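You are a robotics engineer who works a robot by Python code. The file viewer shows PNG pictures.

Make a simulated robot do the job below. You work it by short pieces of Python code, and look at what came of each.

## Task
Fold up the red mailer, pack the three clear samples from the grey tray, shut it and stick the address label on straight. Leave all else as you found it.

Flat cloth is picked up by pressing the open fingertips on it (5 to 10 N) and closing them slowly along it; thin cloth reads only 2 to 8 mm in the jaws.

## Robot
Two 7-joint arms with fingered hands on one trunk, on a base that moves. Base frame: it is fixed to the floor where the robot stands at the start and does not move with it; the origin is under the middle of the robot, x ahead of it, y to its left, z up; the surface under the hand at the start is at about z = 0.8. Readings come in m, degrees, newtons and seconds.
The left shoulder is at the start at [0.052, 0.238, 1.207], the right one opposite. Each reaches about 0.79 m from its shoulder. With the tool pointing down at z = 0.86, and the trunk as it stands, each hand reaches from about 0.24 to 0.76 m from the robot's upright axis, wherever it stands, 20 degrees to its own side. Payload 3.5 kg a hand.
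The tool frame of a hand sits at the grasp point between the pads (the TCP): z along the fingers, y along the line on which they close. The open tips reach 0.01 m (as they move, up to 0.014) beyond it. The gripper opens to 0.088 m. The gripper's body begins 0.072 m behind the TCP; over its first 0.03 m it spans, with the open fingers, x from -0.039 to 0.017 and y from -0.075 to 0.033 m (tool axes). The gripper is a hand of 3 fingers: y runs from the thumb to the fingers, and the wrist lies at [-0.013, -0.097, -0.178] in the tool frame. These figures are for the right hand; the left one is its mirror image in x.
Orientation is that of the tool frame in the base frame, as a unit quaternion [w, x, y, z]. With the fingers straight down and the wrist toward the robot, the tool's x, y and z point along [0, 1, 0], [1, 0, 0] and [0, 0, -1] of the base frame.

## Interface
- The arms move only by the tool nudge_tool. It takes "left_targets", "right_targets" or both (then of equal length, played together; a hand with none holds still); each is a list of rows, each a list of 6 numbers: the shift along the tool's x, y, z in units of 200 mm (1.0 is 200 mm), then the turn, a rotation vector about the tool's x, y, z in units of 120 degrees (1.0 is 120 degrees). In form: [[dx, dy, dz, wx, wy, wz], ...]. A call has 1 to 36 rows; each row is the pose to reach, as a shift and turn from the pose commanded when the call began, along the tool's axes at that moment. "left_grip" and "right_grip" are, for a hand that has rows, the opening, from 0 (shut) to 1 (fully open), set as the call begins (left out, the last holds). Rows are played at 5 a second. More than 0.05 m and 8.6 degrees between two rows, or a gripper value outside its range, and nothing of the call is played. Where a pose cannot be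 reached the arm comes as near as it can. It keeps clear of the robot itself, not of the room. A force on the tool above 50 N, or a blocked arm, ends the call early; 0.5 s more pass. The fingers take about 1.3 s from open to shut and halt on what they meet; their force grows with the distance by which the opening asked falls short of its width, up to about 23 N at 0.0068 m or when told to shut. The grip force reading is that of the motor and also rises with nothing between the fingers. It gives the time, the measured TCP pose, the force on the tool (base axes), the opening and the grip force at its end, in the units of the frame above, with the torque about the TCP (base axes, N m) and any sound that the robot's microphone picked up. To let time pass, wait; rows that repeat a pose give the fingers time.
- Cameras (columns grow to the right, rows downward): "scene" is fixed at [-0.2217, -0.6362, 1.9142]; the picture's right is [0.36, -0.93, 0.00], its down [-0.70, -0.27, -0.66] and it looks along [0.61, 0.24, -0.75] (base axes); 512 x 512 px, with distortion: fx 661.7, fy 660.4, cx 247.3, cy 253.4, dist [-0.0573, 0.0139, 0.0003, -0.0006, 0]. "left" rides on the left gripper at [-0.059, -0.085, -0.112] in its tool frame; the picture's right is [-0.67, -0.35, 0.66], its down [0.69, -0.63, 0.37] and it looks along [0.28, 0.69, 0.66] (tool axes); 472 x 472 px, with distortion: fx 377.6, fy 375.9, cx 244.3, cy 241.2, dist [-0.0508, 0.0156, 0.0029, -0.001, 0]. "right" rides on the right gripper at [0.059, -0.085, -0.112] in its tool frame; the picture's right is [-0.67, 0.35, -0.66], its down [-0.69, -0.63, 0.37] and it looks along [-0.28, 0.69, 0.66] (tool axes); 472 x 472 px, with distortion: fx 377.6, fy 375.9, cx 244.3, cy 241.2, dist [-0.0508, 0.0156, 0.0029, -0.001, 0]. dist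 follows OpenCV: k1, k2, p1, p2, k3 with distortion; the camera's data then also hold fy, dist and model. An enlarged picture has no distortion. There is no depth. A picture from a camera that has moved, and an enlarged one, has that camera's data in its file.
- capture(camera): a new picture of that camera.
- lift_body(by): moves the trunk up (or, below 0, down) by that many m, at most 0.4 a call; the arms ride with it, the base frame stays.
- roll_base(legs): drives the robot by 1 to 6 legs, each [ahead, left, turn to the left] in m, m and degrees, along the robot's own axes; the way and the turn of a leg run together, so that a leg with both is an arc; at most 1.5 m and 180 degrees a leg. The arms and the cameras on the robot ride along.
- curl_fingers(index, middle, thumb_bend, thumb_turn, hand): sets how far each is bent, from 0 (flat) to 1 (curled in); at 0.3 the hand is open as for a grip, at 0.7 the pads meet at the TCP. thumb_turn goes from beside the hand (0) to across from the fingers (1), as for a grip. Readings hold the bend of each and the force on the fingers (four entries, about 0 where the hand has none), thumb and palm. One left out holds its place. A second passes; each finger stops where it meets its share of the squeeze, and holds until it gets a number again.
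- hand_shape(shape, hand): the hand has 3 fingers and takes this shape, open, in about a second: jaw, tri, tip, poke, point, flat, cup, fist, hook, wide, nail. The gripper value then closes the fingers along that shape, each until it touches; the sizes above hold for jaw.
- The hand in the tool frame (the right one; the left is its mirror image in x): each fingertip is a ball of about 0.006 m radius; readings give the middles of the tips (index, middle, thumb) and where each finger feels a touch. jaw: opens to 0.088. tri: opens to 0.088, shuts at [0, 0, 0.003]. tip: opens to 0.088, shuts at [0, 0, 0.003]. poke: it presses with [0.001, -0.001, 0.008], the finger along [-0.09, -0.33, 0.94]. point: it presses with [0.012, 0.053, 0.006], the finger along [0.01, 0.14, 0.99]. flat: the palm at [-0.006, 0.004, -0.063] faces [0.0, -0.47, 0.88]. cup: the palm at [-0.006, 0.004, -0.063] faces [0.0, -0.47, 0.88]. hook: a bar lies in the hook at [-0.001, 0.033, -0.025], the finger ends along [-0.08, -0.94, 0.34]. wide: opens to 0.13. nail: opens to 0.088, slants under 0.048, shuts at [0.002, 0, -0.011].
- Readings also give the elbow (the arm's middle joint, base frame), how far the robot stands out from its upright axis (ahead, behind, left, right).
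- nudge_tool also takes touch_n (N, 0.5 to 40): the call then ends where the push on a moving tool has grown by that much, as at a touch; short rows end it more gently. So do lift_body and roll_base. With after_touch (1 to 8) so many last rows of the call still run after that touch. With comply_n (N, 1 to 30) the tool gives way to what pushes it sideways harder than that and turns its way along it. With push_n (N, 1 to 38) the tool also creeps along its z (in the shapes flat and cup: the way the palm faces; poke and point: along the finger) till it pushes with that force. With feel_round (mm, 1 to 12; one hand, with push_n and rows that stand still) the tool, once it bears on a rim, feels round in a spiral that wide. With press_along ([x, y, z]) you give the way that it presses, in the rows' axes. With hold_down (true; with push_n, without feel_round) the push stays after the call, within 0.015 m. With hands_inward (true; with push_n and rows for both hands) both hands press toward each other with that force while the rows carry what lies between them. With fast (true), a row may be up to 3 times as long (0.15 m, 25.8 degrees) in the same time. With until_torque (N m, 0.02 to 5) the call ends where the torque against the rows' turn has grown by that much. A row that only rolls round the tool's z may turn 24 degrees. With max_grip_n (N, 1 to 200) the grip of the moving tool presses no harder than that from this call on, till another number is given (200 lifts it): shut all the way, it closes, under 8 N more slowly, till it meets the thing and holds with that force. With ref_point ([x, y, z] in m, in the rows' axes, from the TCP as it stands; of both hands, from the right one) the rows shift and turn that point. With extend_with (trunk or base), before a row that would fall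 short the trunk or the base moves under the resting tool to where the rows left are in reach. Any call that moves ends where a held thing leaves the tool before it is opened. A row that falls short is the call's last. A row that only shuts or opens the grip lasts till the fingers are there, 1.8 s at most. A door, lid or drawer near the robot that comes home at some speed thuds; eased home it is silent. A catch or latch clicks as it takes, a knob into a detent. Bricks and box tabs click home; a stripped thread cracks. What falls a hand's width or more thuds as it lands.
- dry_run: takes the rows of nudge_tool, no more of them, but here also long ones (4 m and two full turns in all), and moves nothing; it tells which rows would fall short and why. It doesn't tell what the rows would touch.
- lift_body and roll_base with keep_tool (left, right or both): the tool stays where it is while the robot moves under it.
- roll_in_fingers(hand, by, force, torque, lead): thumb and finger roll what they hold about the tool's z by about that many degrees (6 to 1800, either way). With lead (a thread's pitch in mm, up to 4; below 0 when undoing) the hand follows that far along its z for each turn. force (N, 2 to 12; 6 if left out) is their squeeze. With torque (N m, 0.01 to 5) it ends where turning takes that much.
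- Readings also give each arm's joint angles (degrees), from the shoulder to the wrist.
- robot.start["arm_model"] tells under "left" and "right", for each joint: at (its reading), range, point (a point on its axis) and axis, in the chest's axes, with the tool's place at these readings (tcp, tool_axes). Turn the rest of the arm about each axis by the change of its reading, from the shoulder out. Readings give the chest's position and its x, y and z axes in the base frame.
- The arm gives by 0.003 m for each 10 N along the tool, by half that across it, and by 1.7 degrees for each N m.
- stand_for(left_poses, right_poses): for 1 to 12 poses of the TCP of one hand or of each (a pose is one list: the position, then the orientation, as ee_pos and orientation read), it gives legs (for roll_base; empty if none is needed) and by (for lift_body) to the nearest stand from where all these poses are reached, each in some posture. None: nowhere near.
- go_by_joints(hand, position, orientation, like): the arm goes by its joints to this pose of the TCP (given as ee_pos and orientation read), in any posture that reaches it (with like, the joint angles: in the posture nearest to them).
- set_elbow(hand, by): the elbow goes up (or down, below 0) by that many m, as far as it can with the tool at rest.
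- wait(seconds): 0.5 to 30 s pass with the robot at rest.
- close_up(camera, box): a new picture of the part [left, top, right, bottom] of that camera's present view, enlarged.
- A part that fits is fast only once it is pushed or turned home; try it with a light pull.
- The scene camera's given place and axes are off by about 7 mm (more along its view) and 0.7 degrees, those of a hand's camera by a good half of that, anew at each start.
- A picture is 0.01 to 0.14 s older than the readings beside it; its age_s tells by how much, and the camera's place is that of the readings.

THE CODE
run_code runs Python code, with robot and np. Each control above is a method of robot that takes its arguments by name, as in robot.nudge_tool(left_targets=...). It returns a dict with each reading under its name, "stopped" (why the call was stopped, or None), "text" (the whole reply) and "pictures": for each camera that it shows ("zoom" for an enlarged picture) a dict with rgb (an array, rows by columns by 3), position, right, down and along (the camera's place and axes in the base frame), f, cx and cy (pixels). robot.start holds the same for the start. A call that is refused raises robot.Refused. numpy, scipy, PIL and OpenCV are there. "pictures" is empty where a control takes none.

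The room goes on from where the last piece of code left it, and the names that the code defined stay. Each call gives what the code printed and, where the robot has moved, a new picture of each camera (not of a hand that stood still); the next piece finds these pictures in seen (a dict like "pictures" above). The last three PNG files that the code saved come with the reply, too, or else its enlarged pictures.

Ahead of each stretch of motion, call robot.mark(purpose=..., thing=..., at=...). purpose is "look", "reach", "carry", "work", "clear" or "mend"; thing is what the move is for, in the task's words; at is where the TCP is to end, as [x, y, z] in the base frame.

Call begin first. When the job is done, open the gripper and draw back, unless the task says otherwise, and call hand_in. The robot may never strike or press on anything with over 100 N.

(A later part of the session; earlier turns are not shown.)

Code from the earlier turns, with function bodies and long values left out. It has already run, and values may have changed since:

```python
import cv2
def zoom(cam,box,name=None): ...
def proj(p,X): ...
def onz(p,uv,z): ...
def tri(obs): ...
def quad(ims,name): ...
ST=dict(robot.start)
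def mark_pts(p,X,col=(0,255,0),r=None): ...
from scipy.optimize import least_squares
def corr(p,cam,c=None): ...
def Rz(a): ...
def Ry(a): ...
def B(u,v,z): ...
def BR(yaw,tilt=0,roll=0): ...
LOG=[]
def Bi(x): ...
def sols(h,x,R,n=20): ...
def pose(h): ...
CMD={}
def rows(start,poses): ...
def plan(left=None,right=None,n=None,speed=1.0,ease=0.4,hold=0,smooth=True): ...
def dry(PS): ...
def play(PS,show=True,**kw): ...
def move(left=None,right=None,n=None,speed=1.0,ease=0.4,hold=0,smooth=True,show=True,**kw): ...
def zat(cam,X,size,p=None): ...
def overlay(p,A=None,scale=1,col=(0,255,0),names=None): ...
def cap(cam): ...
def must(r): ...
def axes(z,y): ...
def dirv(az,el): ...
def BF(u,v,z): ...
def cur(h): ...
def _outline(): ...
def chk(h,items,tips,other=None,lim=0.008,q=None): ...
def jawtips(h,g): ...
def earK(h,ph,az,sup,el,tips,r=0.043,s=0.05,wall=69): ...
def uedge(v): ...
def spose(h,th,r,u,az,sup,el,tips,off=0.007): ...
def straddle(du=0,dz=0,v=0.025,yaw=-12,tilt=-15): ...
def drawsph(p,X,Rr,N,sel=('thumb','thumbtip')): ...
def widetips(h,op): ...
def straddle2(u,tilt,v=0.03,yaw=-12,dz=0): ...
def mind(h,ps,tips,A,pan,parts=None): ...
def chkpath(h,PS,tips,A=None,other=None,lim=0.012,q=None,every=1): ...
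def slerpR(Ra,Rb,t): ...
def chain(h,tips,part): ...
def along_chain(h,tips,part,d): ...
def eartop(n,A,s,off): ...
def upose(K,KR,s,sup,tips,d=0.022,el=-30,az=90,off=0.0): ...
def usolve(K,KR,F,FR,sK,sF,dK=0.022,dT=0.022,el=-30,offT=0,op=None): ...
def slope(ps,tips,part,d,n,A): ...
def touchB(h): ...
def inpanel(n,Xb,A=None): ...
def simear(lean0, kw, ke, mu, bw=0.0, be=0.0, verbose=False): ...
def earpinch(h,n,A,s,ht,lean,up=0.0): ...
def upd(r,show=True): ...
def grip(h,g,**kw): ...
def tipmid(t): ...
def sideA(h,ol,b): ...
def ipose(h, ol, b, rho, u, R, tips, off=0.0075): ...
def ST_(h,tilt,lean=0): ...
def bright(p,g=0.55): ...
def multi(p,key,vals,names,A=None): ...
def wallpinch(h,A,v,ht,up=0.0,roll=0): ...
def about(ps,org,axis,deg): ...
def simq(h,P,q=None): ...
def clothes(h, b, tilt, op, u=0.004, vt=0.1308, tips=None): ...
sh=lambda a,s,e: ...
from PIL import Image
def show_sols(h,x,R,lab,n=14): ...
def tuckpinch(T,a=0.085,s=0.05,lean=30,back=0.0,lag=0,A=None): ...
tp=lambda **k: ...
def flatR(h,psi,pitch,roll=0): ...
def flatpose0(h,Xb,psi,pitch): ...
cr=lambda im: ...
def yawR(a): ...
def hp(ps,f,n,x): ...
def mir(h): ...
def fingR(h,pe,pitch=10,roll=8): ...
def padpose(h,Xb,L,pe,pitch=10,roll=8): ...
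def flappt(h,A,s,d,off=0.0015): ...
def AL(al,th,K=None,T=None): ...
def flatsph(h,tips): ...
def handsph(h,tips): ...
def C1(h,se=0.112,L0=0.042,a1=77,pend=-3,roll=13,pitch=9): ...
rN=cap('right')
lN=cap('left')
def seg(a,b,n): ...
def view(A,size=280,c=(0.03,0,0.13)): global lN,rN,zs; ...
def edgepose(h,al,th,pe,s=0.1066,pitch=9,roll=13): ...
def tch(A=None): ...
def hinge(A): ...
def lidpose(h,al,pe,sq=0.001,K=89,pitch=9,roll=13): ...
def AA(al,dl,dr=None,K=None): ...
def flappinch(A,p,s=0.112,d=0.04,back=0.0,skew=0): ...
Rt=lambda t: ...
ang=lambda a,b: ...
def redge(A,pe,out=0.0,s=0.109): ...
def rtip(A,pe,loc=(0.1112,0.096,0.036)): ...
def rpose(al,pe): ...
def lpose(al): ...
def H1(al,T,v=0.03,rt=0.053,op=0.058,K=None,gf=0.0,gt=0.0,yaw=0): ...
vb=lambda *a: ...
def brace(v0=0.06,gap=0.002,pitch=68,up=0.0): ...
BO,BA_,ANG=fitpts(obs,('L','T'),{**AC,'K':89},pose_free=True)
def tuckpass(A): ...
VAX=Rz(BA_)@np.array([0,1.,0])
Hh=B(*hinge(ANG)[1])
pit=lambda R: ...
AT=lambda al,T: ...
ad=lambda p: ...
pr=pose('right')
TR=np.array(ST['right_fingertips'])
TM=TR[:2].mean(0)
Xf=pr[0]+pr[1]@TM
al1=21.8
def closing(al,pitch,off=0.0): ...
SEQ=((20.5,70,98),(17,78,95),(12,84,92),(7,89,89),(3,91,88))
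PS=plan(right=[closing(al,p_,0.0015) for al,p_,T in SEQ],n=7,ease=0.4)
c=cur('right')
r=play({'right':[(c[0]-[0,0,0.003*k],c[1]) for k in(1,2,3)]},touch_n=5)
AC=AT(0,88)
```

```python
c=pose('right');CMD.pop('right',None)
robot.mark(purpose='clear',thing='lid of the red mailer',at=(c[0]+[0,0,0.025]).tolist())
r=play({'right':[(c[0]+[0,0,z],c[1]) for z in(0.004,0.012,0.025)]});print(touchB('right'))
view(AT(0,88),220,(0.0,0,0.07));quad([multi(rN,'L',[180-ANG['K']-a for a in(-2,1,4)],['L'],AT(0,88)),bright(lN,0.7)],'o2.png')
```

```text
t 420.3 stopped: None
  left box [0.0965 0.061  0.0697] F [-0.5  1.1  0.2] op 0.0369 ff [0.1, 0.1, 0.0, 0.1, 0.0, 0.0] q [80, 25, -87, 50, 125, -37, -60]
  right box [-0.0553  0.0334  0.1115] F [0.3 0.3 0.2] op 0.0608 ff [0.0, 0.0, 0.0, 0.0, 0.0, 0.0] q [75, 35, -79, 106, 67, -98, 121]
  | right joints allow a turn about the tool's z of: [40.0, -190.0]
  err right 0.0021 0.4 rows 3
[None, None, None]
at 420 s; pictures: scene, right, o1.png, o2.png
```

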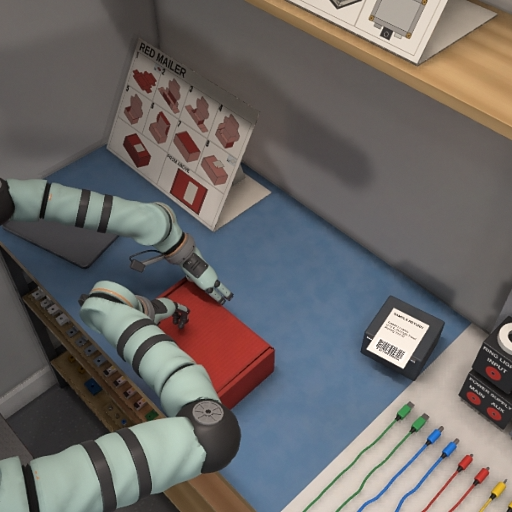

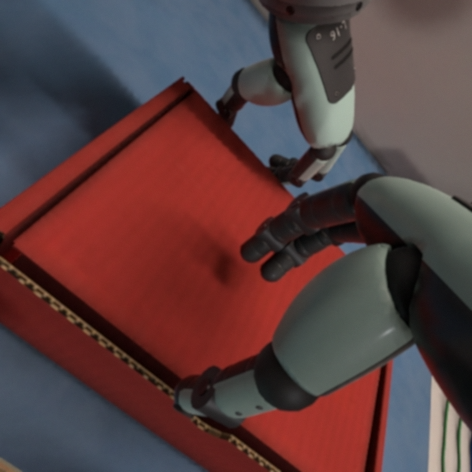

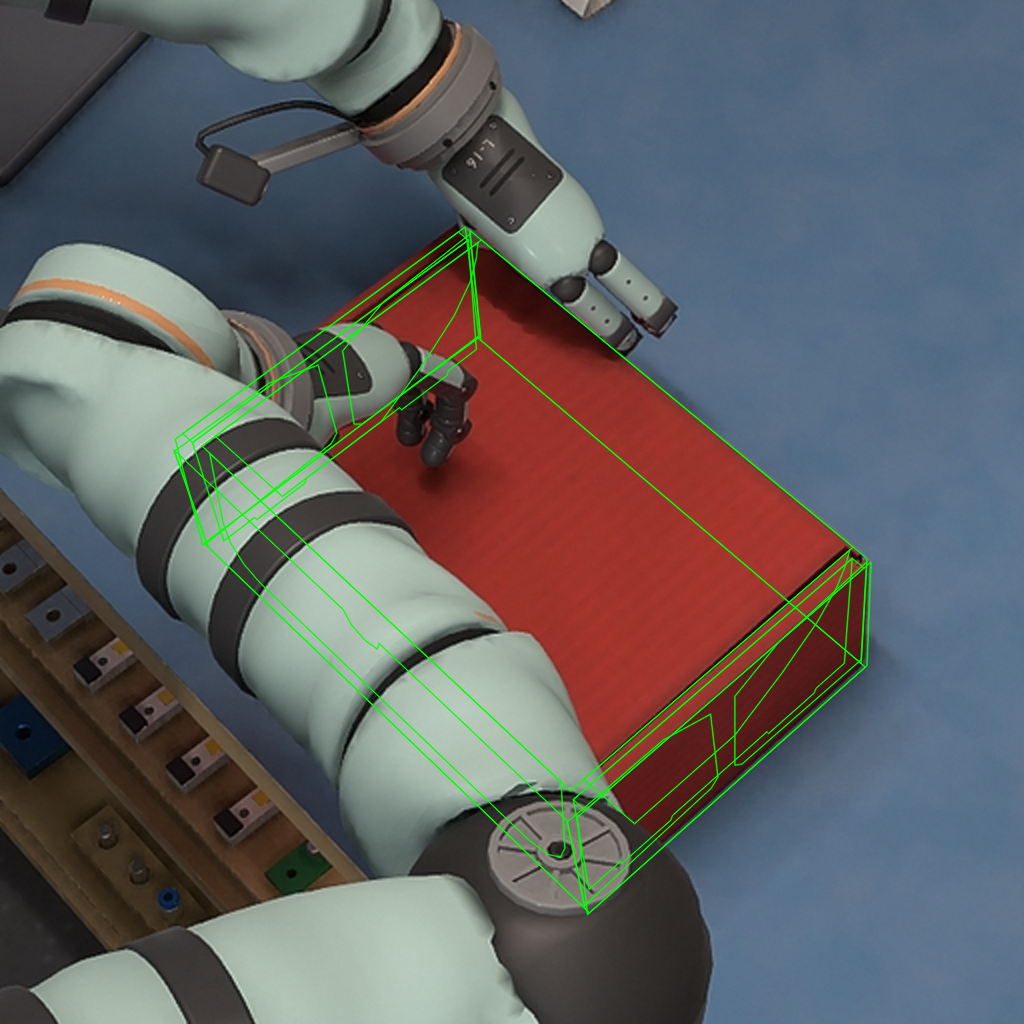

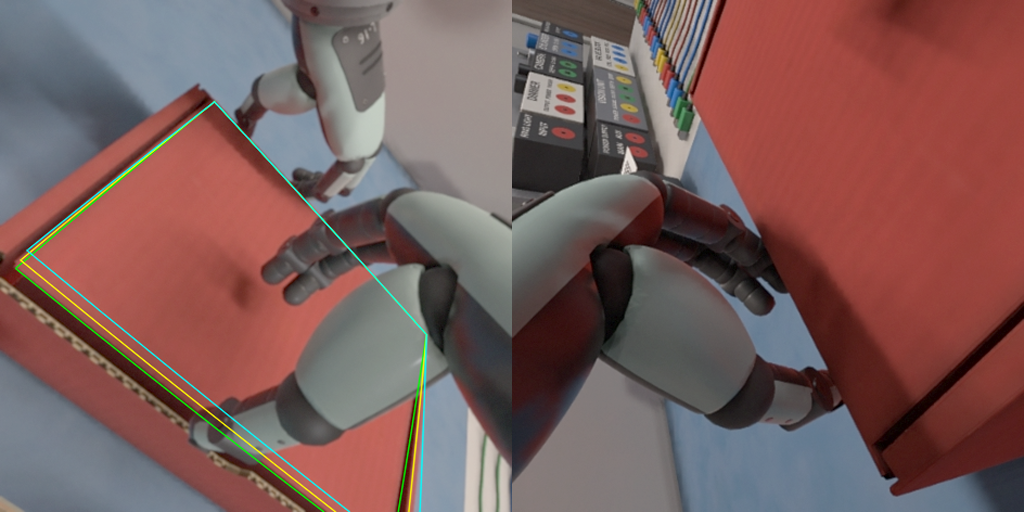

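```python
zD=corr(zoom('scene',[355,290,450,385]),'scene');zC=corr(zoom('scene',[150,140,250,240]),'scene')
Image.fromarray(bright(zD,0.7)['rgb']).resize((1024,1024),Image.LANCZOS).save('t.png')
Image.fromarray(zC['rgb']).resize((1024,1024),Image.LANCZOS).save('t2.png')
print(type(LOG[-1]),[ (e.get('time_s'),list(e.get('pictures',{}).keys())) for e in LOG[-30:] if isinstance(e,dict)])
print(ST['robot x, y, heading'],Bi([*ST['robot x, y, heading'][:2],0.8]),BO,BA_)
```

```text
<class 'dict'> [(340.1, []), (341.9, []), (343.6, []), (347.5, []), (353.5, []), (354.8, []), (356.1, []), (357.1, []), (364.3, []), (364.9, []), (371.2, []), (372.1, []), (375.0, []), (378.5, []), (381.1, []), (382.0, []), (389.5, []), (391.9, []), (394.1, []), (399.7, []), (404.0, []), (404.9, []), (406.2, []), (410.7, []), (412.4, []), (413.9, []), (415.6, []), (417.5, []), (418.9, []), (420.3, [])]
[-0.0744, -0.0011, -24.5] [-0.53562844  0.06513673 -0.001     ] [ 0.39161385 -0.27307742  0.801     ] -23.335329697759246
at 420 s; pictures: t.png, t2.png
```

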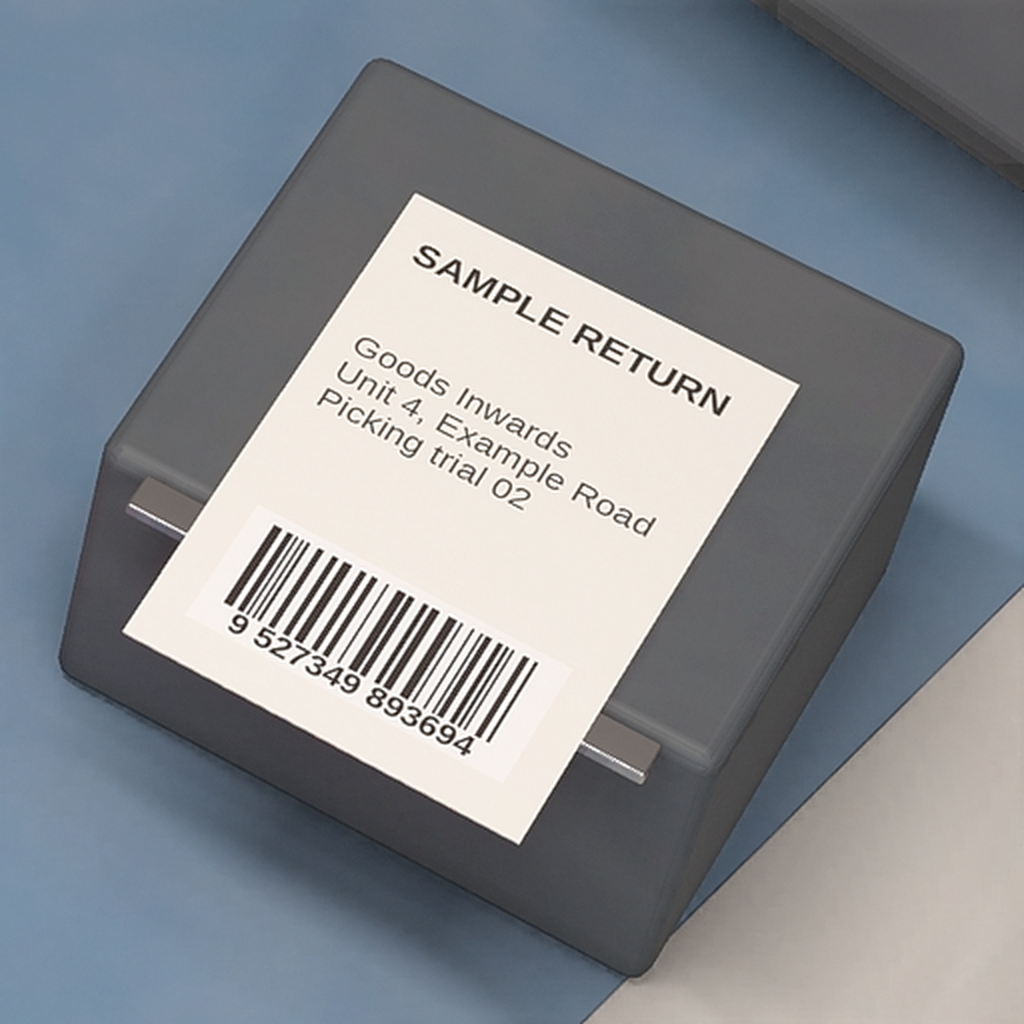

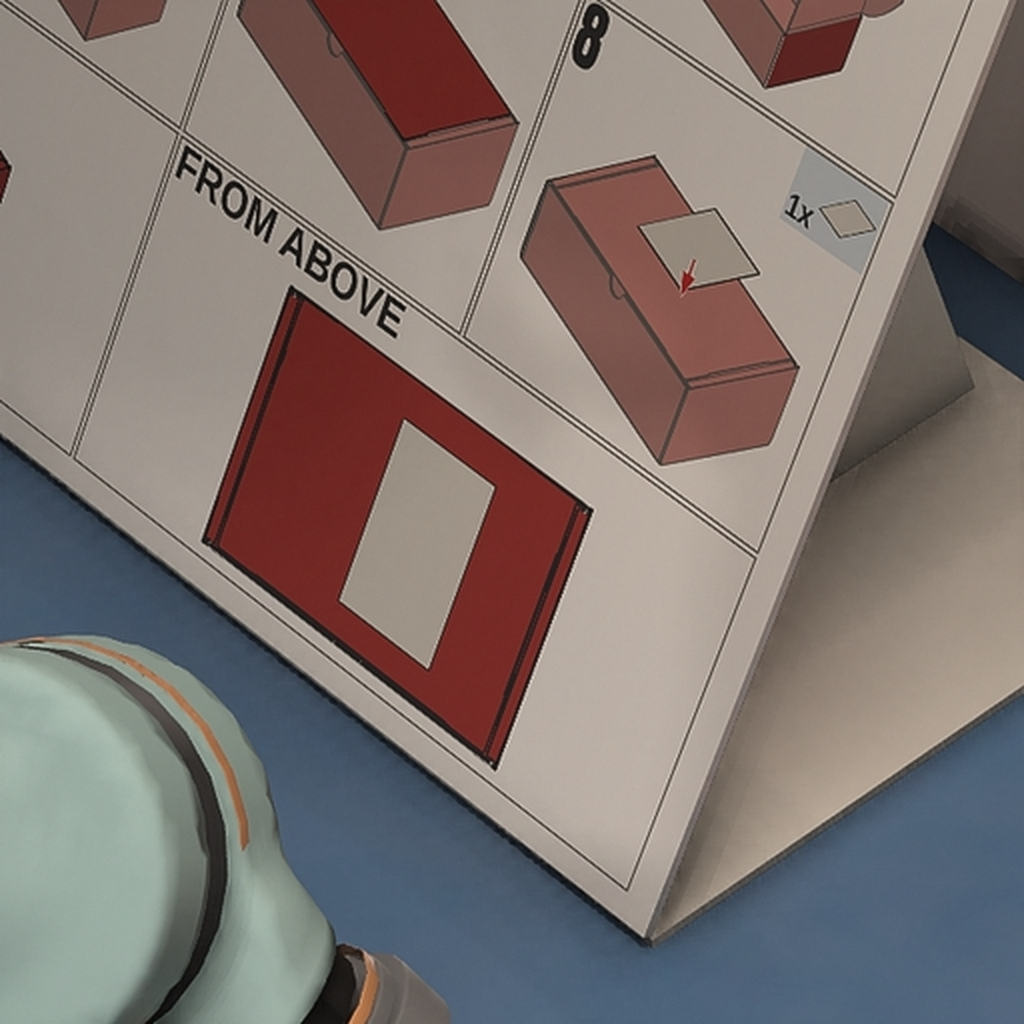

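```python
z1=zoom('scene',[150,150,236,236]);z2=zoom('scene',[100,110,186,196]);z3=zoom('scene',[165,105,251,191])
Image.fromarray(z1['rgb']).resize((1024,1024),Image.LANCZOS).save('t.png')
Image.fromarray(z2['rgb']).resize((1024,1024),Image.LANCZOS).save('t2.png')
src=np.float32([(292,287),(591,511),(496,768),(204,541)])/2
Wm,Hm=249,161;s=3.5
dst=np.float32([(0,0),(Wm,0),(Wm,Hm),(0,Hm)])*s+60
Hh_=cv2.getPerspectiveTransform(src,dst)
Image.fromarray(cv2.warpPerspective(np.asarray(bright(zC,0.7)['rgb']),Hh_,(int(Wm*s+120),int(Hm*s+120)),flags=cv2.INTER_CUBIC)).save('t3.png')
lab=np.float32([(404,421),(495,488),(429,668),(339,600)])/2
print(((cv2.perspectiveTransform(lab[None],Hh_)[0]-60)/s-[Wm/2,Hm/2]).round(1))
```

```text
[[-17.9 -55.9]
 [ 57.5 -56.7]
 [ 57.1  56.7]
 [-18.8  57.5]]
at 420 s; pictures: t.png, t2.png, t3.png
```

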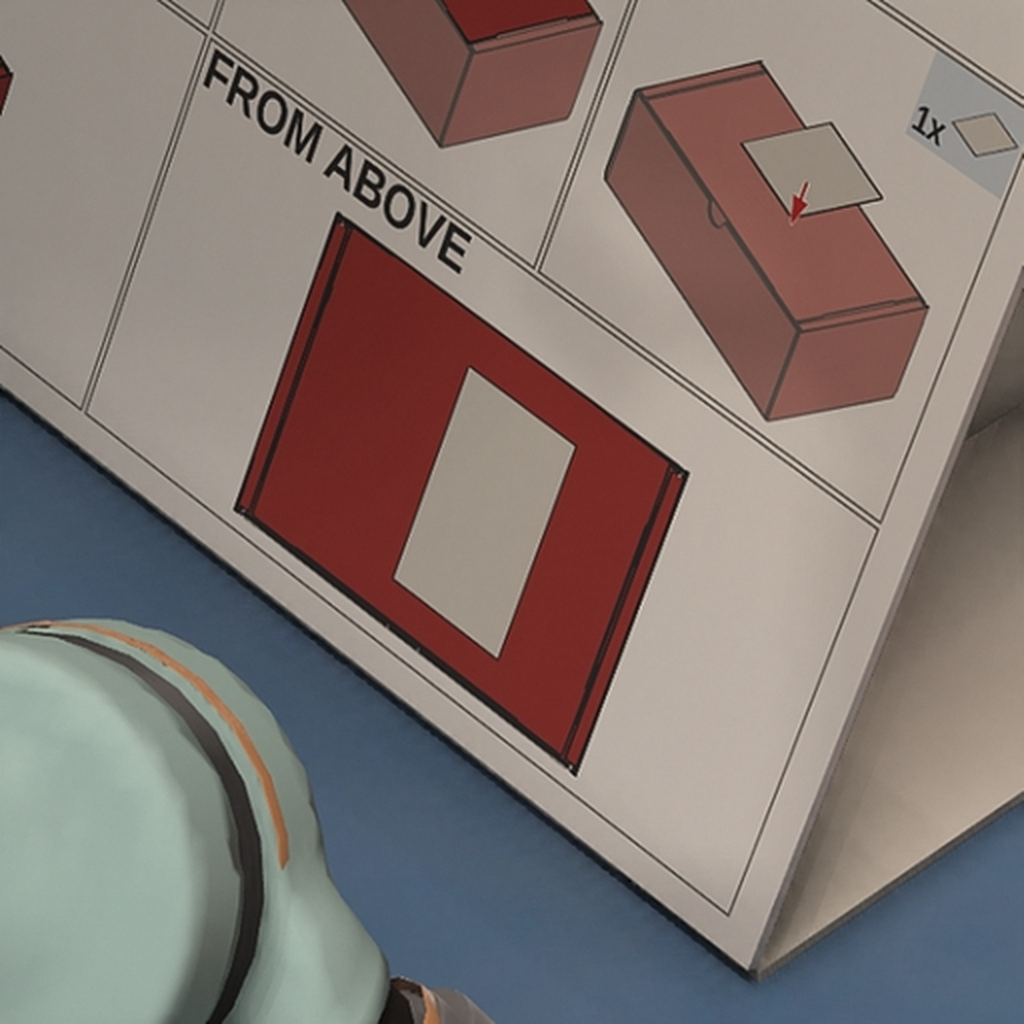

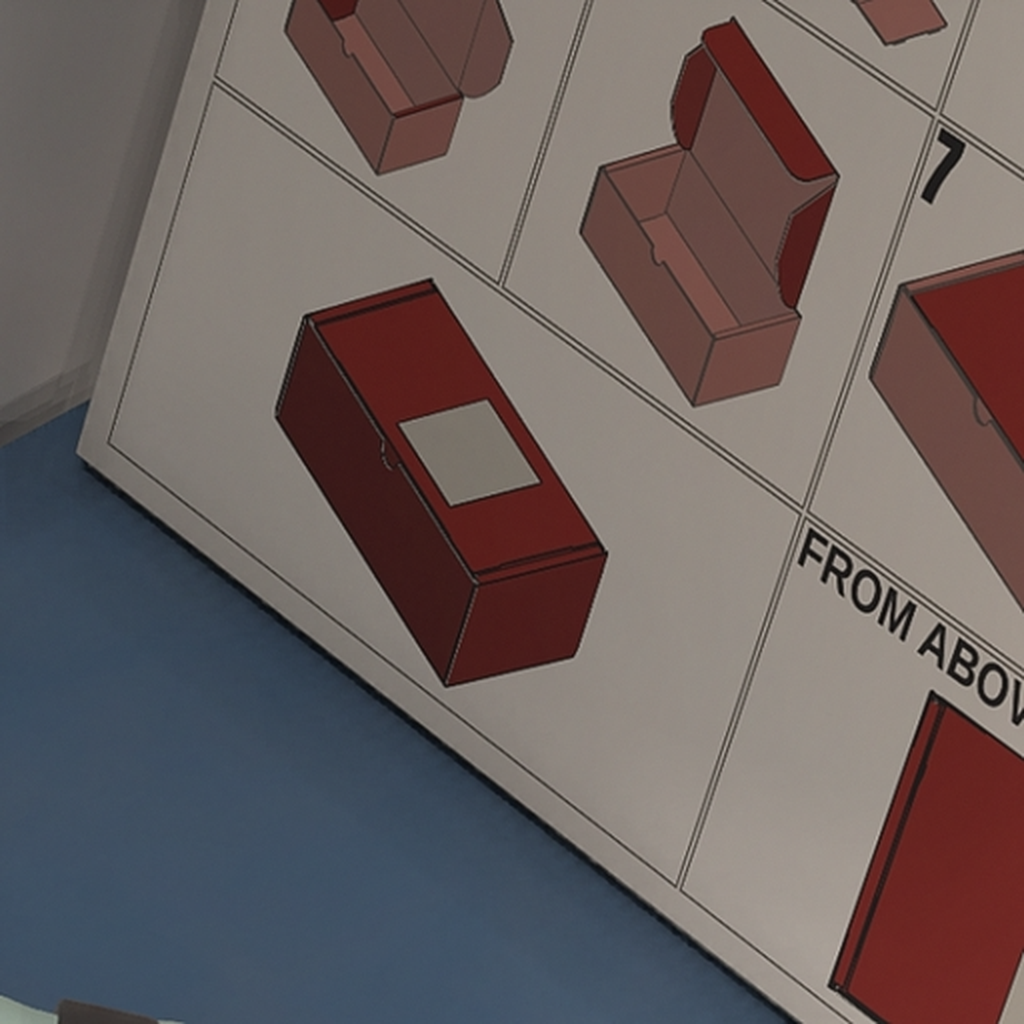

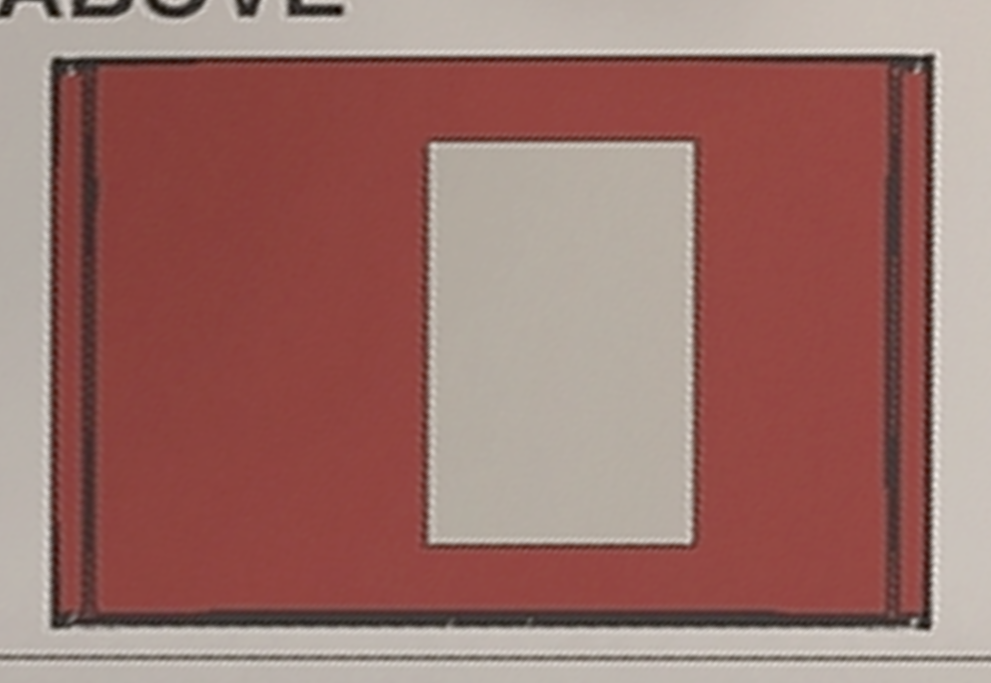

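```python
bot=[(65,672),(637,975),(887,574)];top=[(108,448),(716,762),(964,350)]
for b,t in zip(bot,top):
    X=onz(zD,np.array(b)/2,0.801)[0]
    zz_=np.linspace(0.83,0.91,161);e=[np.linalg.norm(proj(zD,np.array([X[0],X[1],z]))[0]-np.array(t)/2) for z in zz_];print(X.round(4),zz_[np.argmin(e)].round(4),round(min(e),1))
LABC=np.array([(415,193),(800,385),(520,844),(122,630)])/2
for z in(0.86,0.87,0.88):
    P=onz(zD,LABC,z);print(z,[Bi(p).round(4).tolist() for p in P],[round(np.linalg.norm(P[i]-P[(i+1)%4]),4) for i in range(4)],'yaw',np.degrees(np.arctan2(*((P[0]+P[1]-P[2]-P[3])[[1,0]]))).round(2),np.degrees(np.arctan2(*((P[0]-P[1]-P[2]+P[3])[[1,0]]))).round(2)-90)
print([Bi(p).round(4) for p in onz(zD,np.array([(128,508),(643,778),(145,478),(662,745)])/2,0.869)])
```

```text
[ 0.52   -0.5627  0.801 ] 0.874 2.7
[ 0.4956 -0.6755  0.801 ] 0.873 2.1
[ 0.5976 -0.7004  0.801 ] 0.873 2.8
0.86 [[0.326, -0.214, 0.059], [0.3403, -0.2899, 0.059], [0.226, -0.3117, 0.059], [0.212, -0.2356, 0.059]] [np.float64(0.0772), np.float64(0.1163), np.float64(0.0774), np.float64(0.1161)] yaw -12.57 -12.769999999999996
0.87 [[0.3189, -0.2174, 0.069], [0.3331, -0.2926, 0.069], [0.2199, -0.3142, 0.069], [0.206, -0.2388, 0.069]] [np.float64(0.0765), np.float64(0.1152), np.float64(0.0767), np.float64(0.115)] yaw -12.57 -12.769999999999996
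0.88 [[0.3119, -0.2208, 0.079], [0.3259, -0.2953, 0.079], [0.2138, -0.3167, 0.079], [0.2, -0.242, 0.079]] [np.float64(0.0757), np.float64(0.1141), np.float64(0.0759), np.float64(0.1139)] yaw -12.57 -12.769999999999996
[array([ 0.2275, -0.2232,  0.068 ]), array([ 0.2462, -0.3211,  0.068 ]), array([ 0.2347, -0.2213,  0.068 ]), array([ 0.254 , -0.3195,  0.068 ])]
at 420 s; pictures: none, as the robot has not moved
```

```python
P=onz(zD,LABC,0.876);LE=(P[2]+P[3])/2;LYAW=-12.65
def labpose(back=0.0,pitch=0,dz=0,inset=0.009,yaw=0):
    e=dirv(LYAW,0);R=axes(dirv(LYAW+yaw,-pitch),[0,0,-1.]);return (LE+e*(inset-back)+[0,0,dz],R)
for pt,yw in((0,0),(5,0),(0,-15)):
    print(pt,yw,sols('right',*labpose(pitch=pt,yaw=yw),n=16)[:5])
def placepose(pitch,h): return (B(-0.046,-0.0195,0.08+h),Rz(BA_)@axes(dirv(0,-pitch),[0,0,-1.]))
print(sols('right',*placepose(19,0.033),n=16)[:6])
print(ST['right_joint angles'])
```

```text
0 0 [(15, [71, 30, -107, 17, -4, 18, -69], [-0.21, -0.25, 0.3]), (15, [71, 30, -107, 17, -6, 18, -69], [-0.21, -0.25, 0.3]), (15, [71, 30, -108, 17, -3, 18, -70], [-0.21, -0.25, 0.3]), (15, [70, 31, -99, 17, -17, 19, -65], [-0.21, -0.25, 0.29]), (15, [70, 31, -102, 17, -12, 19, -66], [-0.21, -0.25, 0.29])]
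5 0 [(11, [72, 29, -105, 13, -25, 25, -55], [-0.21, -0.24, 0.3]), (11, [71, 29, -96, 13, -36, 26, -52], [-0.21, -0.24, 0.3]), (11, [71, 29, -102, 13, -29, 26, -54], [-0.21, -0.24, 0.3]), (11, [71, 16, 98, 13, -21, -39, 130], [-0.21, -0.23, 0.29]), (11, [71, 16, 98, 13, -22, -39, 130], [-0.21, -0.23, 0.29])]
0 -15 [(28, [76, 32, -115, 30, 61, -9, -105], [-0.21, -0.25, 0.32]), (28, [76, 31, -118, 30, 61, -8, -101], [-0.2, -0.25, 0.32]), (28, [72, 33, -101, 30, -125, 13, 57], [-0.21, -0.25, 0.31]), (28, [66, 32, -73, 30, 54, -20, -132], [-0.22, -0.26, 0.29]), (27, [75, 4, 112, 30, -29, -26, 126], [-0.21, -0.16, 0.29])]
[(31, [57, 35, -66, 113, 61, -108, -65], [-0.25, -0.29, 0.26]), (22, [23, -1, -26, 111, 31, -120, -110], [-0.39, -0.15, 0.12]), (13, [111, 28, -127, 112, -151, 60, 115], [-0.19, -0.18, 0.49]), (6, [16, -17, -16, 111, 120, 112, -25], [-0.42, -0.07, 0.12]), (5, [95, 37, -109, 113, -159, 77, 93], [-0.19, -0.24, 0.43]), (5, [44, 27, -52, 112, 159, 116, 27], [-0.29, -0.27, 0.2])]
[75.2, 34.9, -78.7, 106.3, 67.2, -97.5, 121.0]
at 420 s; pictures: none, as the robot has not moved
```

```python
p0=pose('right');qa=np.array(ST['right_joint angles'])
def labhold(Eb,yaw_l,tilt,yw):
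    # hand pose for label near-edge centre Eb (world), label heading yaw_l, far end tilted down by tilt
    Rl=Rz(yaw_l)@Ry(tilt);Rh=Rl@axes(dirv(yw,0),[0,0,-1.]);return (Eb+Rl@np.array([0.012,0,0])-Rh@np.array([0,0,0.003]),Rh)
print((Rz(0)@Ry(10))@np.array([1,0,0.]))
for yw in(0,-12,-20,-28):
    G=labhold(LE,LYAW,0,yw);PRE=(G[0]-dirv(LYAW,0)*0.045,G[1])
    for mid in(BR(75,35),BR(90,20)):
        W=[(B(-0.03,-0.05,0.16),slerpR(p0[1],mid,0.5)),(B(0.03,-0.15,0.16),mid),(B(0.11,-0.25,0.115),slerpR(mid,G[1],0.6)),PRE,G]
        P=plan(right=W,speed=1.1)['right'];Q,em,mg,tot=simq('right',P)
        PLc=labhold(B(-0.054,-0.0195,0.115),BA_,18,yw)
        P2=[G]+[(G[0]*(1-t)+PLc[0]*t+[0,0,0.03*np.sin(np.pi*t)],slerpR(G[1],PLc[1],t)) for t in np.linspace(0.1,1,10)]
        Q2,em2,mg2,tot2=simq('right',P2,Q[-1])
        print(yw,len(P),Q[-2].round(),Q[-1].round(),round(em,3),round(mg),round(tot),'|',Q2[-1].round(),round(em2,3),round(mg2),round(tot2))
```

```text
[ 0.98480775  0.         -0.17364818]
0 35 [ 70.  45. -98.  45. -52.   4. -24.] [ 66.  30. -72.  17. -55.  21. -54.] 0.0 15 982 | [ 118.   21. -135.  112.   57.  -52.  -23.] 0.0 2 558
0 34 [  65.   45.  -84.   46.   90.   -9. -170.] [  67.   39.  -83.   37.   90.  -11. -170.] 0.016 2 1050 | [  64.   38.  -75.  113.   61. -102.  -59.] 0.016 2 396
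-12 34 [  86.   35. -142.   49.  -12.  -14.   -8.] [  79.   29. -135.   30.  -20.   -1.  -11.] 0.0 2 923 | [ 116.   18. -130.  106.   76.  -63.  -25.] 0.0 2 356
-12 34 [  58.   41.  -64.   49.   43.  -26. -125.] [  65.   33.  -72.   30.   63.  -18. -144.] 0.0 5 1032 | [  57.   28.  -66.  107.   66. -124.  -49.] 0.0 28 380
-20 34 [  73.   41. -100.   50. -158.   27.   86.] [  74.   31. -105.   30. -133.   17.   70.] 0.001 2 1191 | [  99.   25. -110.  102. -151.   91.   99.] 0.0 5 275
-20 33 [  60.   40.  -68.   50.   34.  -34. -105.] [  66.   30.  -73.   30.   45.  -25. -118.] 0.0 5 986 | [  59.   24.  -67.  102.   72. -133.  -38.] 0.0 28 351
-28 33 [  85.   32. -134.   47. -148.   27.  114.] [  78.   22. -133.   22. -111.   19.   80.] 0.0 2 1140 | [ 113.   12. -126.   95. -126.   76.  113.] 0.0 7 292
-28 33 [ 64.  37. -74.  47.  34. -41. -90.] [  69.   25.  -76.   23.   43.  -30. -106.] 0.0 5 978 | [  64.   21.  -71.   96.   81. -139.  -26.] 0.0 20 357
at 420 s; pictures: none, as the robot has not moved
```

```python
YW=-18;G=labhold(LE,LYAW,0,YW);PRE=(G[0]-dirv(LYAW-8,0)*0.045,G[1]);mid=BR(90,20)
W=[(B(-0.035,-0.05,0.155),slerpR(p0[1],mid,0.5)),(B(0.025,-0.15,0.155),mid),(B(0.10,-0.245,0.115),slerpR(mid,G[1],0.6)),PRE]
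CMD.pop('right',None);PS=plan(right=W,speed=1.15,ease=0.25);print(len(PS['right']))
ANG.update(L=180-ANG['K']+1.5,T=88,DL=91,DR=91)
chkpath('right',PS['right'],jawtips('right',0.5),lim=0.03,every=3,other=('left',pose('left'),None))
rr=robot.dry_run(right_targets=rows(p0,PS['right']+[G]));print(rr['text'])
if 'short' not in rr['text']:
    robot.mark(purpose='reach',thing='address label on the dispenser',at=G[0].tolist())
    r=play(PS,right_grip=0.36)
    rN=cap('right');zR=zat('right',LE+dirv(LYAW,0)*0.04,300)
    P=onz(zD,LABC,0.876)
    Image.fromarray(mark_pts(bright(zR,0.8),P)).resize((944,944),Image.LANCZOS).save('t.png')
    zs=zat('scene',B(0,0,0.07),200);Image.fromarray(overlay(zs,ANG,2,names=['L','F','OR','OL'])).save('o1.png')
```

```text
30
0 [-0.055  0.024  0.12 ] [ 74  39 -78 109  63 -90 113] 0.0 {}
3 [-0.049 -0.01   0.143] [ 71  52 -75 114  59 -66  84] 0.0 {}
6 [-0.035 -0.051  0.155] [ 73  63 -79 108  76 -34  36] 0.0 {}
9 [-0.005 -0.103  0.155] [ 63  62 -65  87 137 -48 -41] 0.0 {}
12 [ 0.027 -0.153  0.155] [ 65  49 -54  53 158 -91 -62] 0.0 {}
15 [ 0.052 -0.189  0.148] [ 68  49 -55  54 141 -91 -73] 0.0 {}
18 [ 0.075 -0.219  0.133] [ 67  51 -56  62 121 -83 -83] 0.0 {}
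21 [ 0.098 -0.243  0.116] [ 64  52 -58  69  98 -72 -92] 0.0 {}
24 [ 0.125 -0.261  0.101] [ 61  51 -62  71  74 -60 -99] 0.0 {}
27 [ 0.155 -0.273  0.085] [  59   47  -65   65   50  -46 -103] 0.0 {}
29 [ 0.173 -0.278  0.075] [  57   43  -66   58   32  -36 -103] 0.0 {'index-table': 22, 'middle-table': 23}
every row is in reach
right fingertips at the last pose, as now bent (base frame): [[0.481, -0.618, 0.84], [0.488, -0.606, 0.839], [0.484, -0.614, 0.912]]
t 426.8 stopped: None
  left box [0.097  0.0612 0.0702] F [0.9 0.5 0.5] op 0.0368 ff [0.1, 0.0, 0.0, 0.0, 0.1, 0.1] q [80, 25, -87, 50, 125, -37, -60]
  right box [ 0.1714 -0.2789  0.0731] F [ 0.7 -0.1 -1. ] op 0.0318 ff [0.0, 0.0, 0.1, 0.1, 0.1, 0.0] q [54, 42, -58, 60, 32, -39, -108]
  | right joints allow a turn about the tool's z of: [30.0, -70.0]
  err right 0.0029 0.1 rows 30
at 427 s; pictures: scene, right, t.png, o1.png
```

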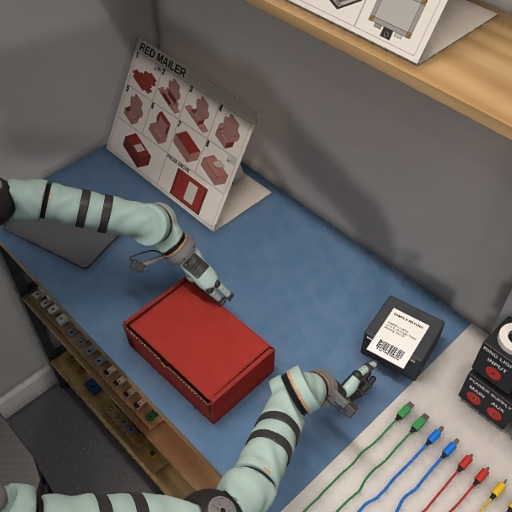

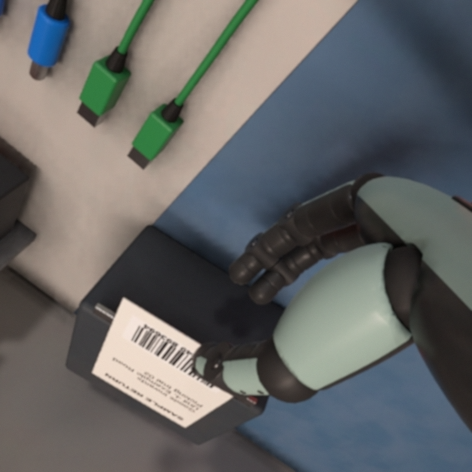

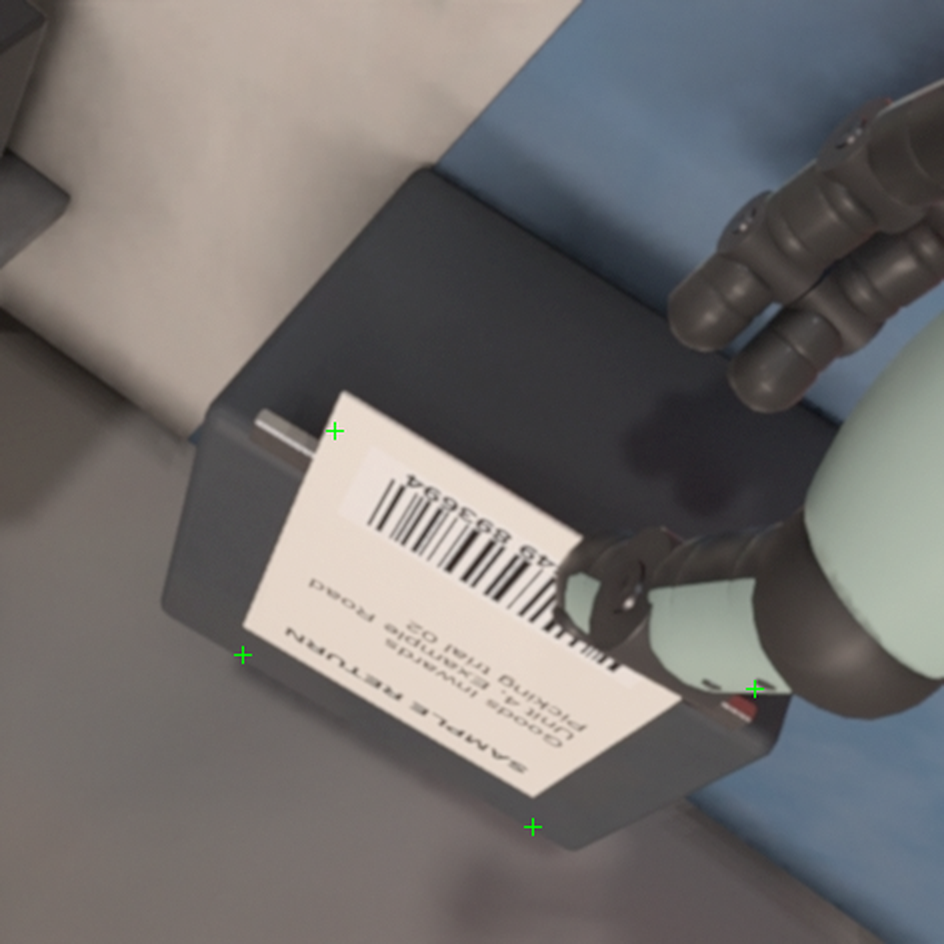

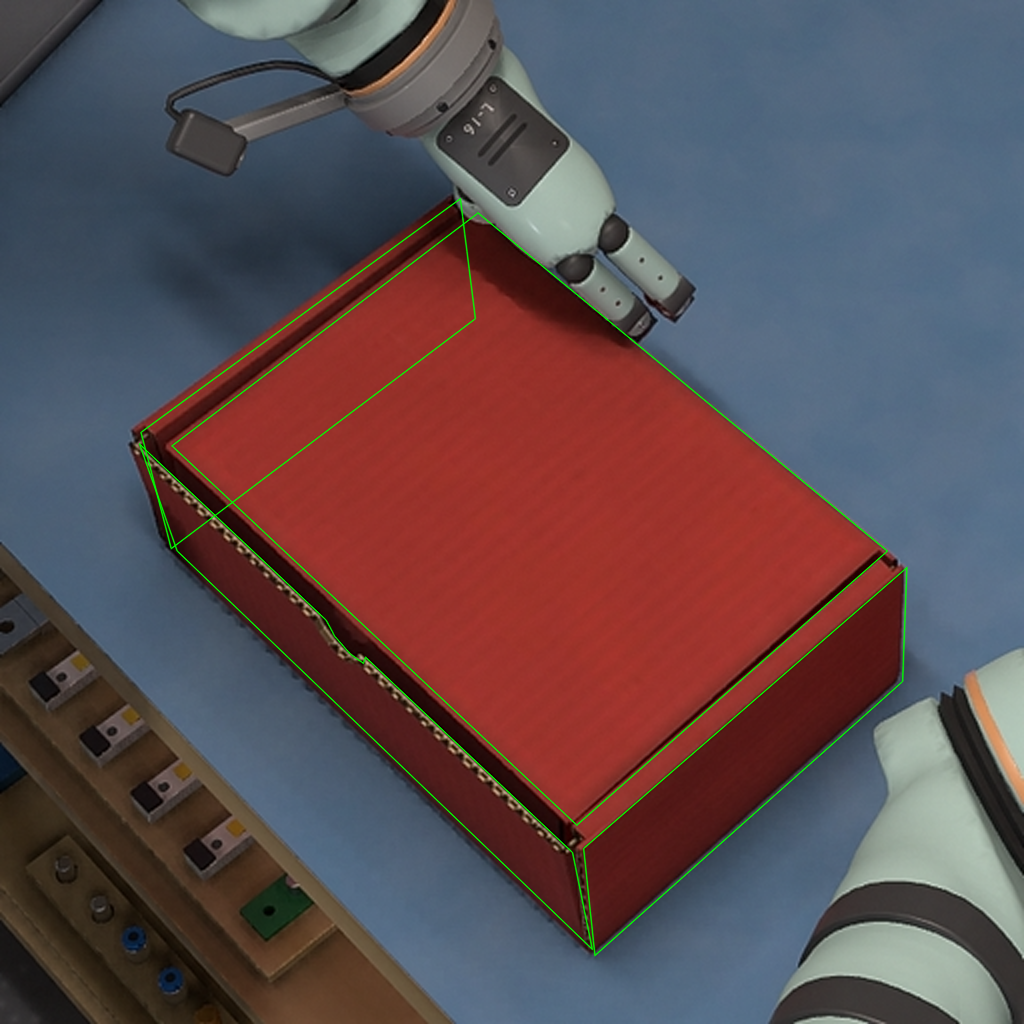

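```python
RC={0:(533,798),1:(243,626),2:(342,390)}
for i,uv in RC.items():
    X,e=tri([(zD,LABC[i]),(zR,np.array(uv)/2)]);print(i,X.round(4),Bi(X).round(4),e)
LW,LL=0.076,0.114
def labcorn(x):
    R=Rz(x[3]);return np.array([x[:3]+R@np.array([a,b,0]) for a,b in((LL,LW/2),(LL,-LW/2),(0,-LW/2),(0,LW/2))])
s=least_squares(lambda x:np.concatenate([proj(zR,labcorn(x)[i])[0]-np.array(uv)/2 for i,uv in RC.items()]),np.r_[LE,LYAW]);print('hand only',s.x.round(4),Bi(s.x[:3]).round(4),s.fun.round(1))
print('bottom corner',onz(zR,np.array([426,168])/2,0.801).round(4),onz(zD,np.array([637,975])/2,0.801).round(4))
for z in(0.866,0.868,0.87,0.872):
    P=onz(zR,np.array([RC[0],RC[1],RC[2]])/2,z);print(z,np.linalg.norm(P[0]-P[1]).round(4),np.linalg.norm(P[1]-P[2]).round(4),P[2].round(4),onz(zD,LABC[2],z).round(4))
ps=pose('right');print([ (proj(zR,ps[0]+ps[1]@np.array(t))[0]*2).round() for t in ST['right_fingertips']])
```

```text
0 [ 0.5985 -0.6005  0.8695] [ 0.3197 -0.2187  0.0685] [array([3.8, 1.5]), array([2.7, 1.7])]
1 [ 0.5798 -0.6756  0.8707] [ 0.3323 -0.295   0.0697] [array([4.7, 4.1]), array([3.2, 3.6])]
2 [ 0.4684 -0.6505  0.8688] [ 0.22   -0.3161  0.0678] [array([4.2, 5.1]), array([3.8, 5.7])]
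hand only [  0.4686  -0.6125   0.8724 -13.1345] [ 0.2052 -0.2811  0.0714] [ 0.6  0.2 -0.3 -0.9 -0.2  0.5]
bottom corner [[ 0.488  -0.6757  0.801 ]] [[ 0.4956 -0.6755  0.801 ]]
0.866 0.0812 0.1239 [ 0.4712 -0.6537  0.866 ] [[ 0.4717 -0.6487  0.866 ]]
0.868 0.0794 0.1212 [ 0.4677 -0.6524  0.868 ] [[ 0.4704 -0.6487  0.868 ]]
0.87 0.0776 0.1185 [ 0.4641 -0.651   0.87  ] [[ 0.4691 -0.6487  0.87  ]]
0.872 0.0759 0.1158 [ 0.4605 -0.6497  0.872 ] [[ 0.4678 -0.6486  0.872 ]]
[array([705., 341.]), array([765., 405.]), array([607., 626.])]
at 427 s; pictures: none, as the robot has not moved
```

```python
LE=np.array([0.4748,-0.6125,0.872]);LYAW=-12.8
G=labhold(LE,LYAW,0,YW)
r=move(right=[G],n=4,ease=0.7)
rN=cap('right');zR=zat('right',LE+dirv(LYAW,0)*0.02,260);zD2=zat('scene',LE,70)
ps=pose('right');T_=[ps[0]+ps[1]@np.array(t) for t in ST['right_fingertips']]
quad([mark_pts(mark_pts(bright(zR,0.8),T_,(255,0,0),0.006) and 0 or bright(zR,0.8),T_,(255,0,0),0.006) if 0 else mark_pts({**zR,'rgb':mark_pts(bright(zR,0.8),T_,(255,0,0),0.006)},labcorn(np.r_[LE,LYAW])),mark_pts({**zD2,'rgb':mark_pts(bright(zD2,0.8),T_,(255,0,0),0.006)},labcorn(np.r_[LE,LYAW]))],'t.png')
print([(Rz(LYAW).T@(t-LE)).round(4) for t in T_])
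```

```text
t 428.2 stopped: None
  left box [0.097  0.0614 0.0702] F [-0.3  0.1 -0.1] op 0.0368 ff [0.2, 0.1, 0.1, 0.1, 0.0, 0.0] q [80, 25, -87, 50, 125, -37, -60]
  right box [ 0.2214 -0.2765  0.0704] F [-0.6  0.2  0. ] op 0.0318 ff [0.1, 0.0, 0.1, 0.0, 0.1, 0.1] q [65, 29, -65, 27, 48, -23, -130]
  | right joints allow a turn about the tool's z of: [10.0, -20.0]
  err right 0.0019 0.3 rows 4
[array([ 0.0115, -0.005 , -0.022 ]), array([ 0.0163,  0.0082, -0.0219]), array([ 0.0118, -0.0001,  0.0223])]
at 428 s; pictures: scene, right, t.png
```

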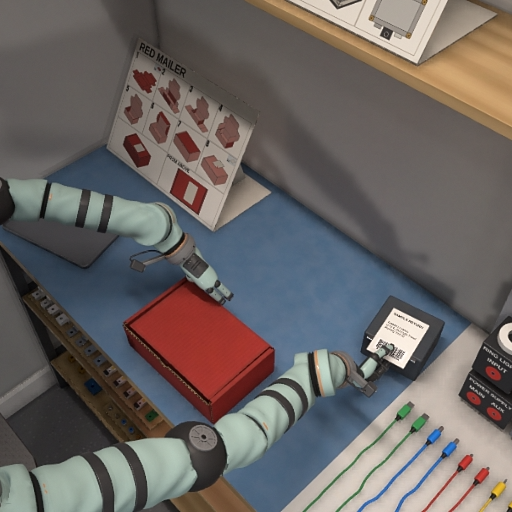

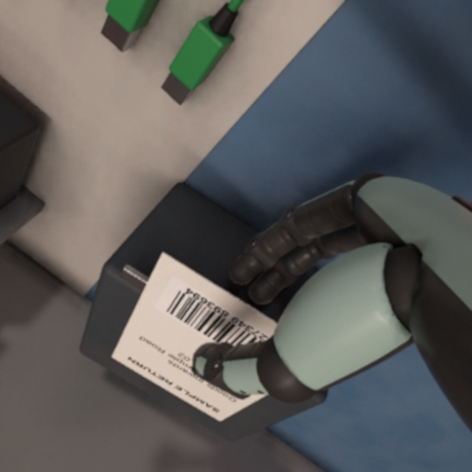

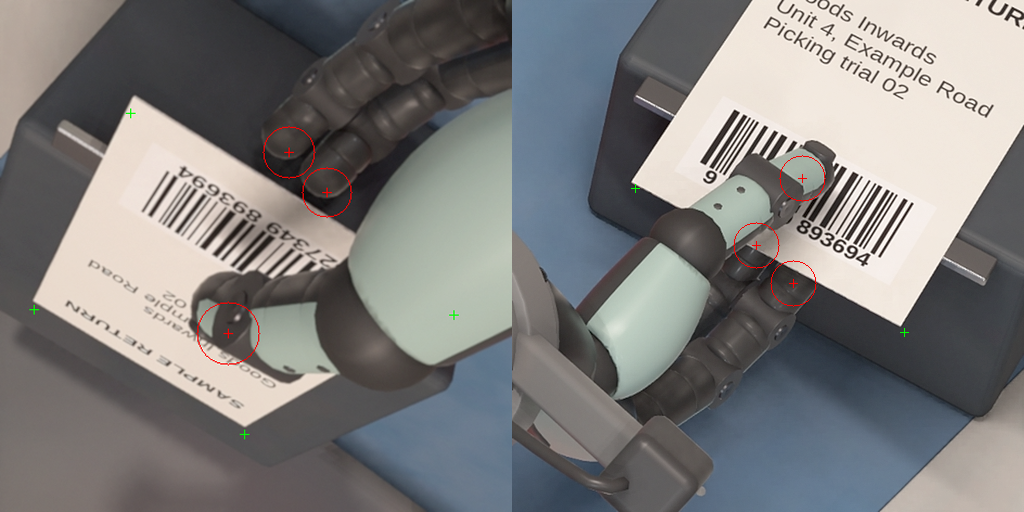

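```python
robot.mark(purpose='work',thing='address label, drawn off the dispenser',at=(G[0]-dirv(LYAW,0)*0.03+[0,0,0.015]).tolist())
must(grip('right',0,max_grip_n=200));print(ST['right_fingertips'])
p0=pose('right');e=dirv(LYAW,0);CMD.pop('right',None)
r=play({'right':[(p0[0]-e*a+[0,0,b],p0[1]) for a,b in((0.003,0.001),(0.007,0.003),(0.012,0.005),(0.017,0.008))]},touch_n=7)
rN=cap('right');zD2=zat('scene',LE+e*0.04,95);quad([rN,zD2],'t.png');print(r.get('heard'),r['right_ft_torque'])
```

```text
t 430.0 stopped: None
  left box [0.0973 0.0613 0.0699] F [ 0.1 -0.8 -0.3] op 0.0368 ff [0.0, 0.1, 0.0, 0.1, 0.0, 0.0] q [80, 25, -87, 50, 125, -37, -60]
  right box [ 0.2219 -0.2766  0.0707] F [ 3.1 -0.9  2.4] op 0.0 ff [8.8, 8.2, 0.0, 0.0, 19.0, 0.0] q [65, 29, -65, 27, 48, -23, -130]
  | left_mean force: [0.15, 0.04, 0.01]
  | right_mean force: [0.02, -0.25, 0.37]
  | right_touch: [[0.0045, -0.0033, 0.0033], [-0.011, -0.0031, 0.0022], [-0.0001, -0.0026, 0.0018]]
  | right joints allow a turn about the tool's z of: [10.0, -20.0]
[[0.005, -0.0008, 0.0032], [-0.01, 0.0008, 0.0006], [-0.0003, -0.0071, 0.0011]]
t 431.0 stopped: stopped in row 2 (right hand): the force on the tool changed by as much as was asked; the commanded pose now lies on the row's line, as far along as the tool got
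  left box [0.0968 0.0613 0.0703] F [0.1 0.1 0.3] op 0.0368 ff [0.2, 0.0, 0.0, 0.0, 0.0, 0.0] q [80, 25, -87, 50, 125, -37, -60]
  right box [ 0.2198 -0.2766  0.071 ] F [-0.9  0.5  1.1] op 0.0 ff [13.3, 6.1, 0.0, 0.0, 20.8, 0.0] q [65, 30, -65, 29, 47, -24, -128]
  | right_touch: [[0.0045, -0.0029, 0.0036], [-0.0088, -0.0033, 0.0022], [-0.0001, -0.0029, 0.0015]]
  | right joints allow a turn about the tool's z of: [10.0, -20.0]
  | stopped in row 2 (right hand): the force on the tool changed by as much as was asked; the commanded pose now lies on the row's line, as far along as the tool got
  err right 0.0168 0.2 rows 4
None [0.0, 0.0, 0.01]
at 431 s; pictures: scene, right, t.png
```

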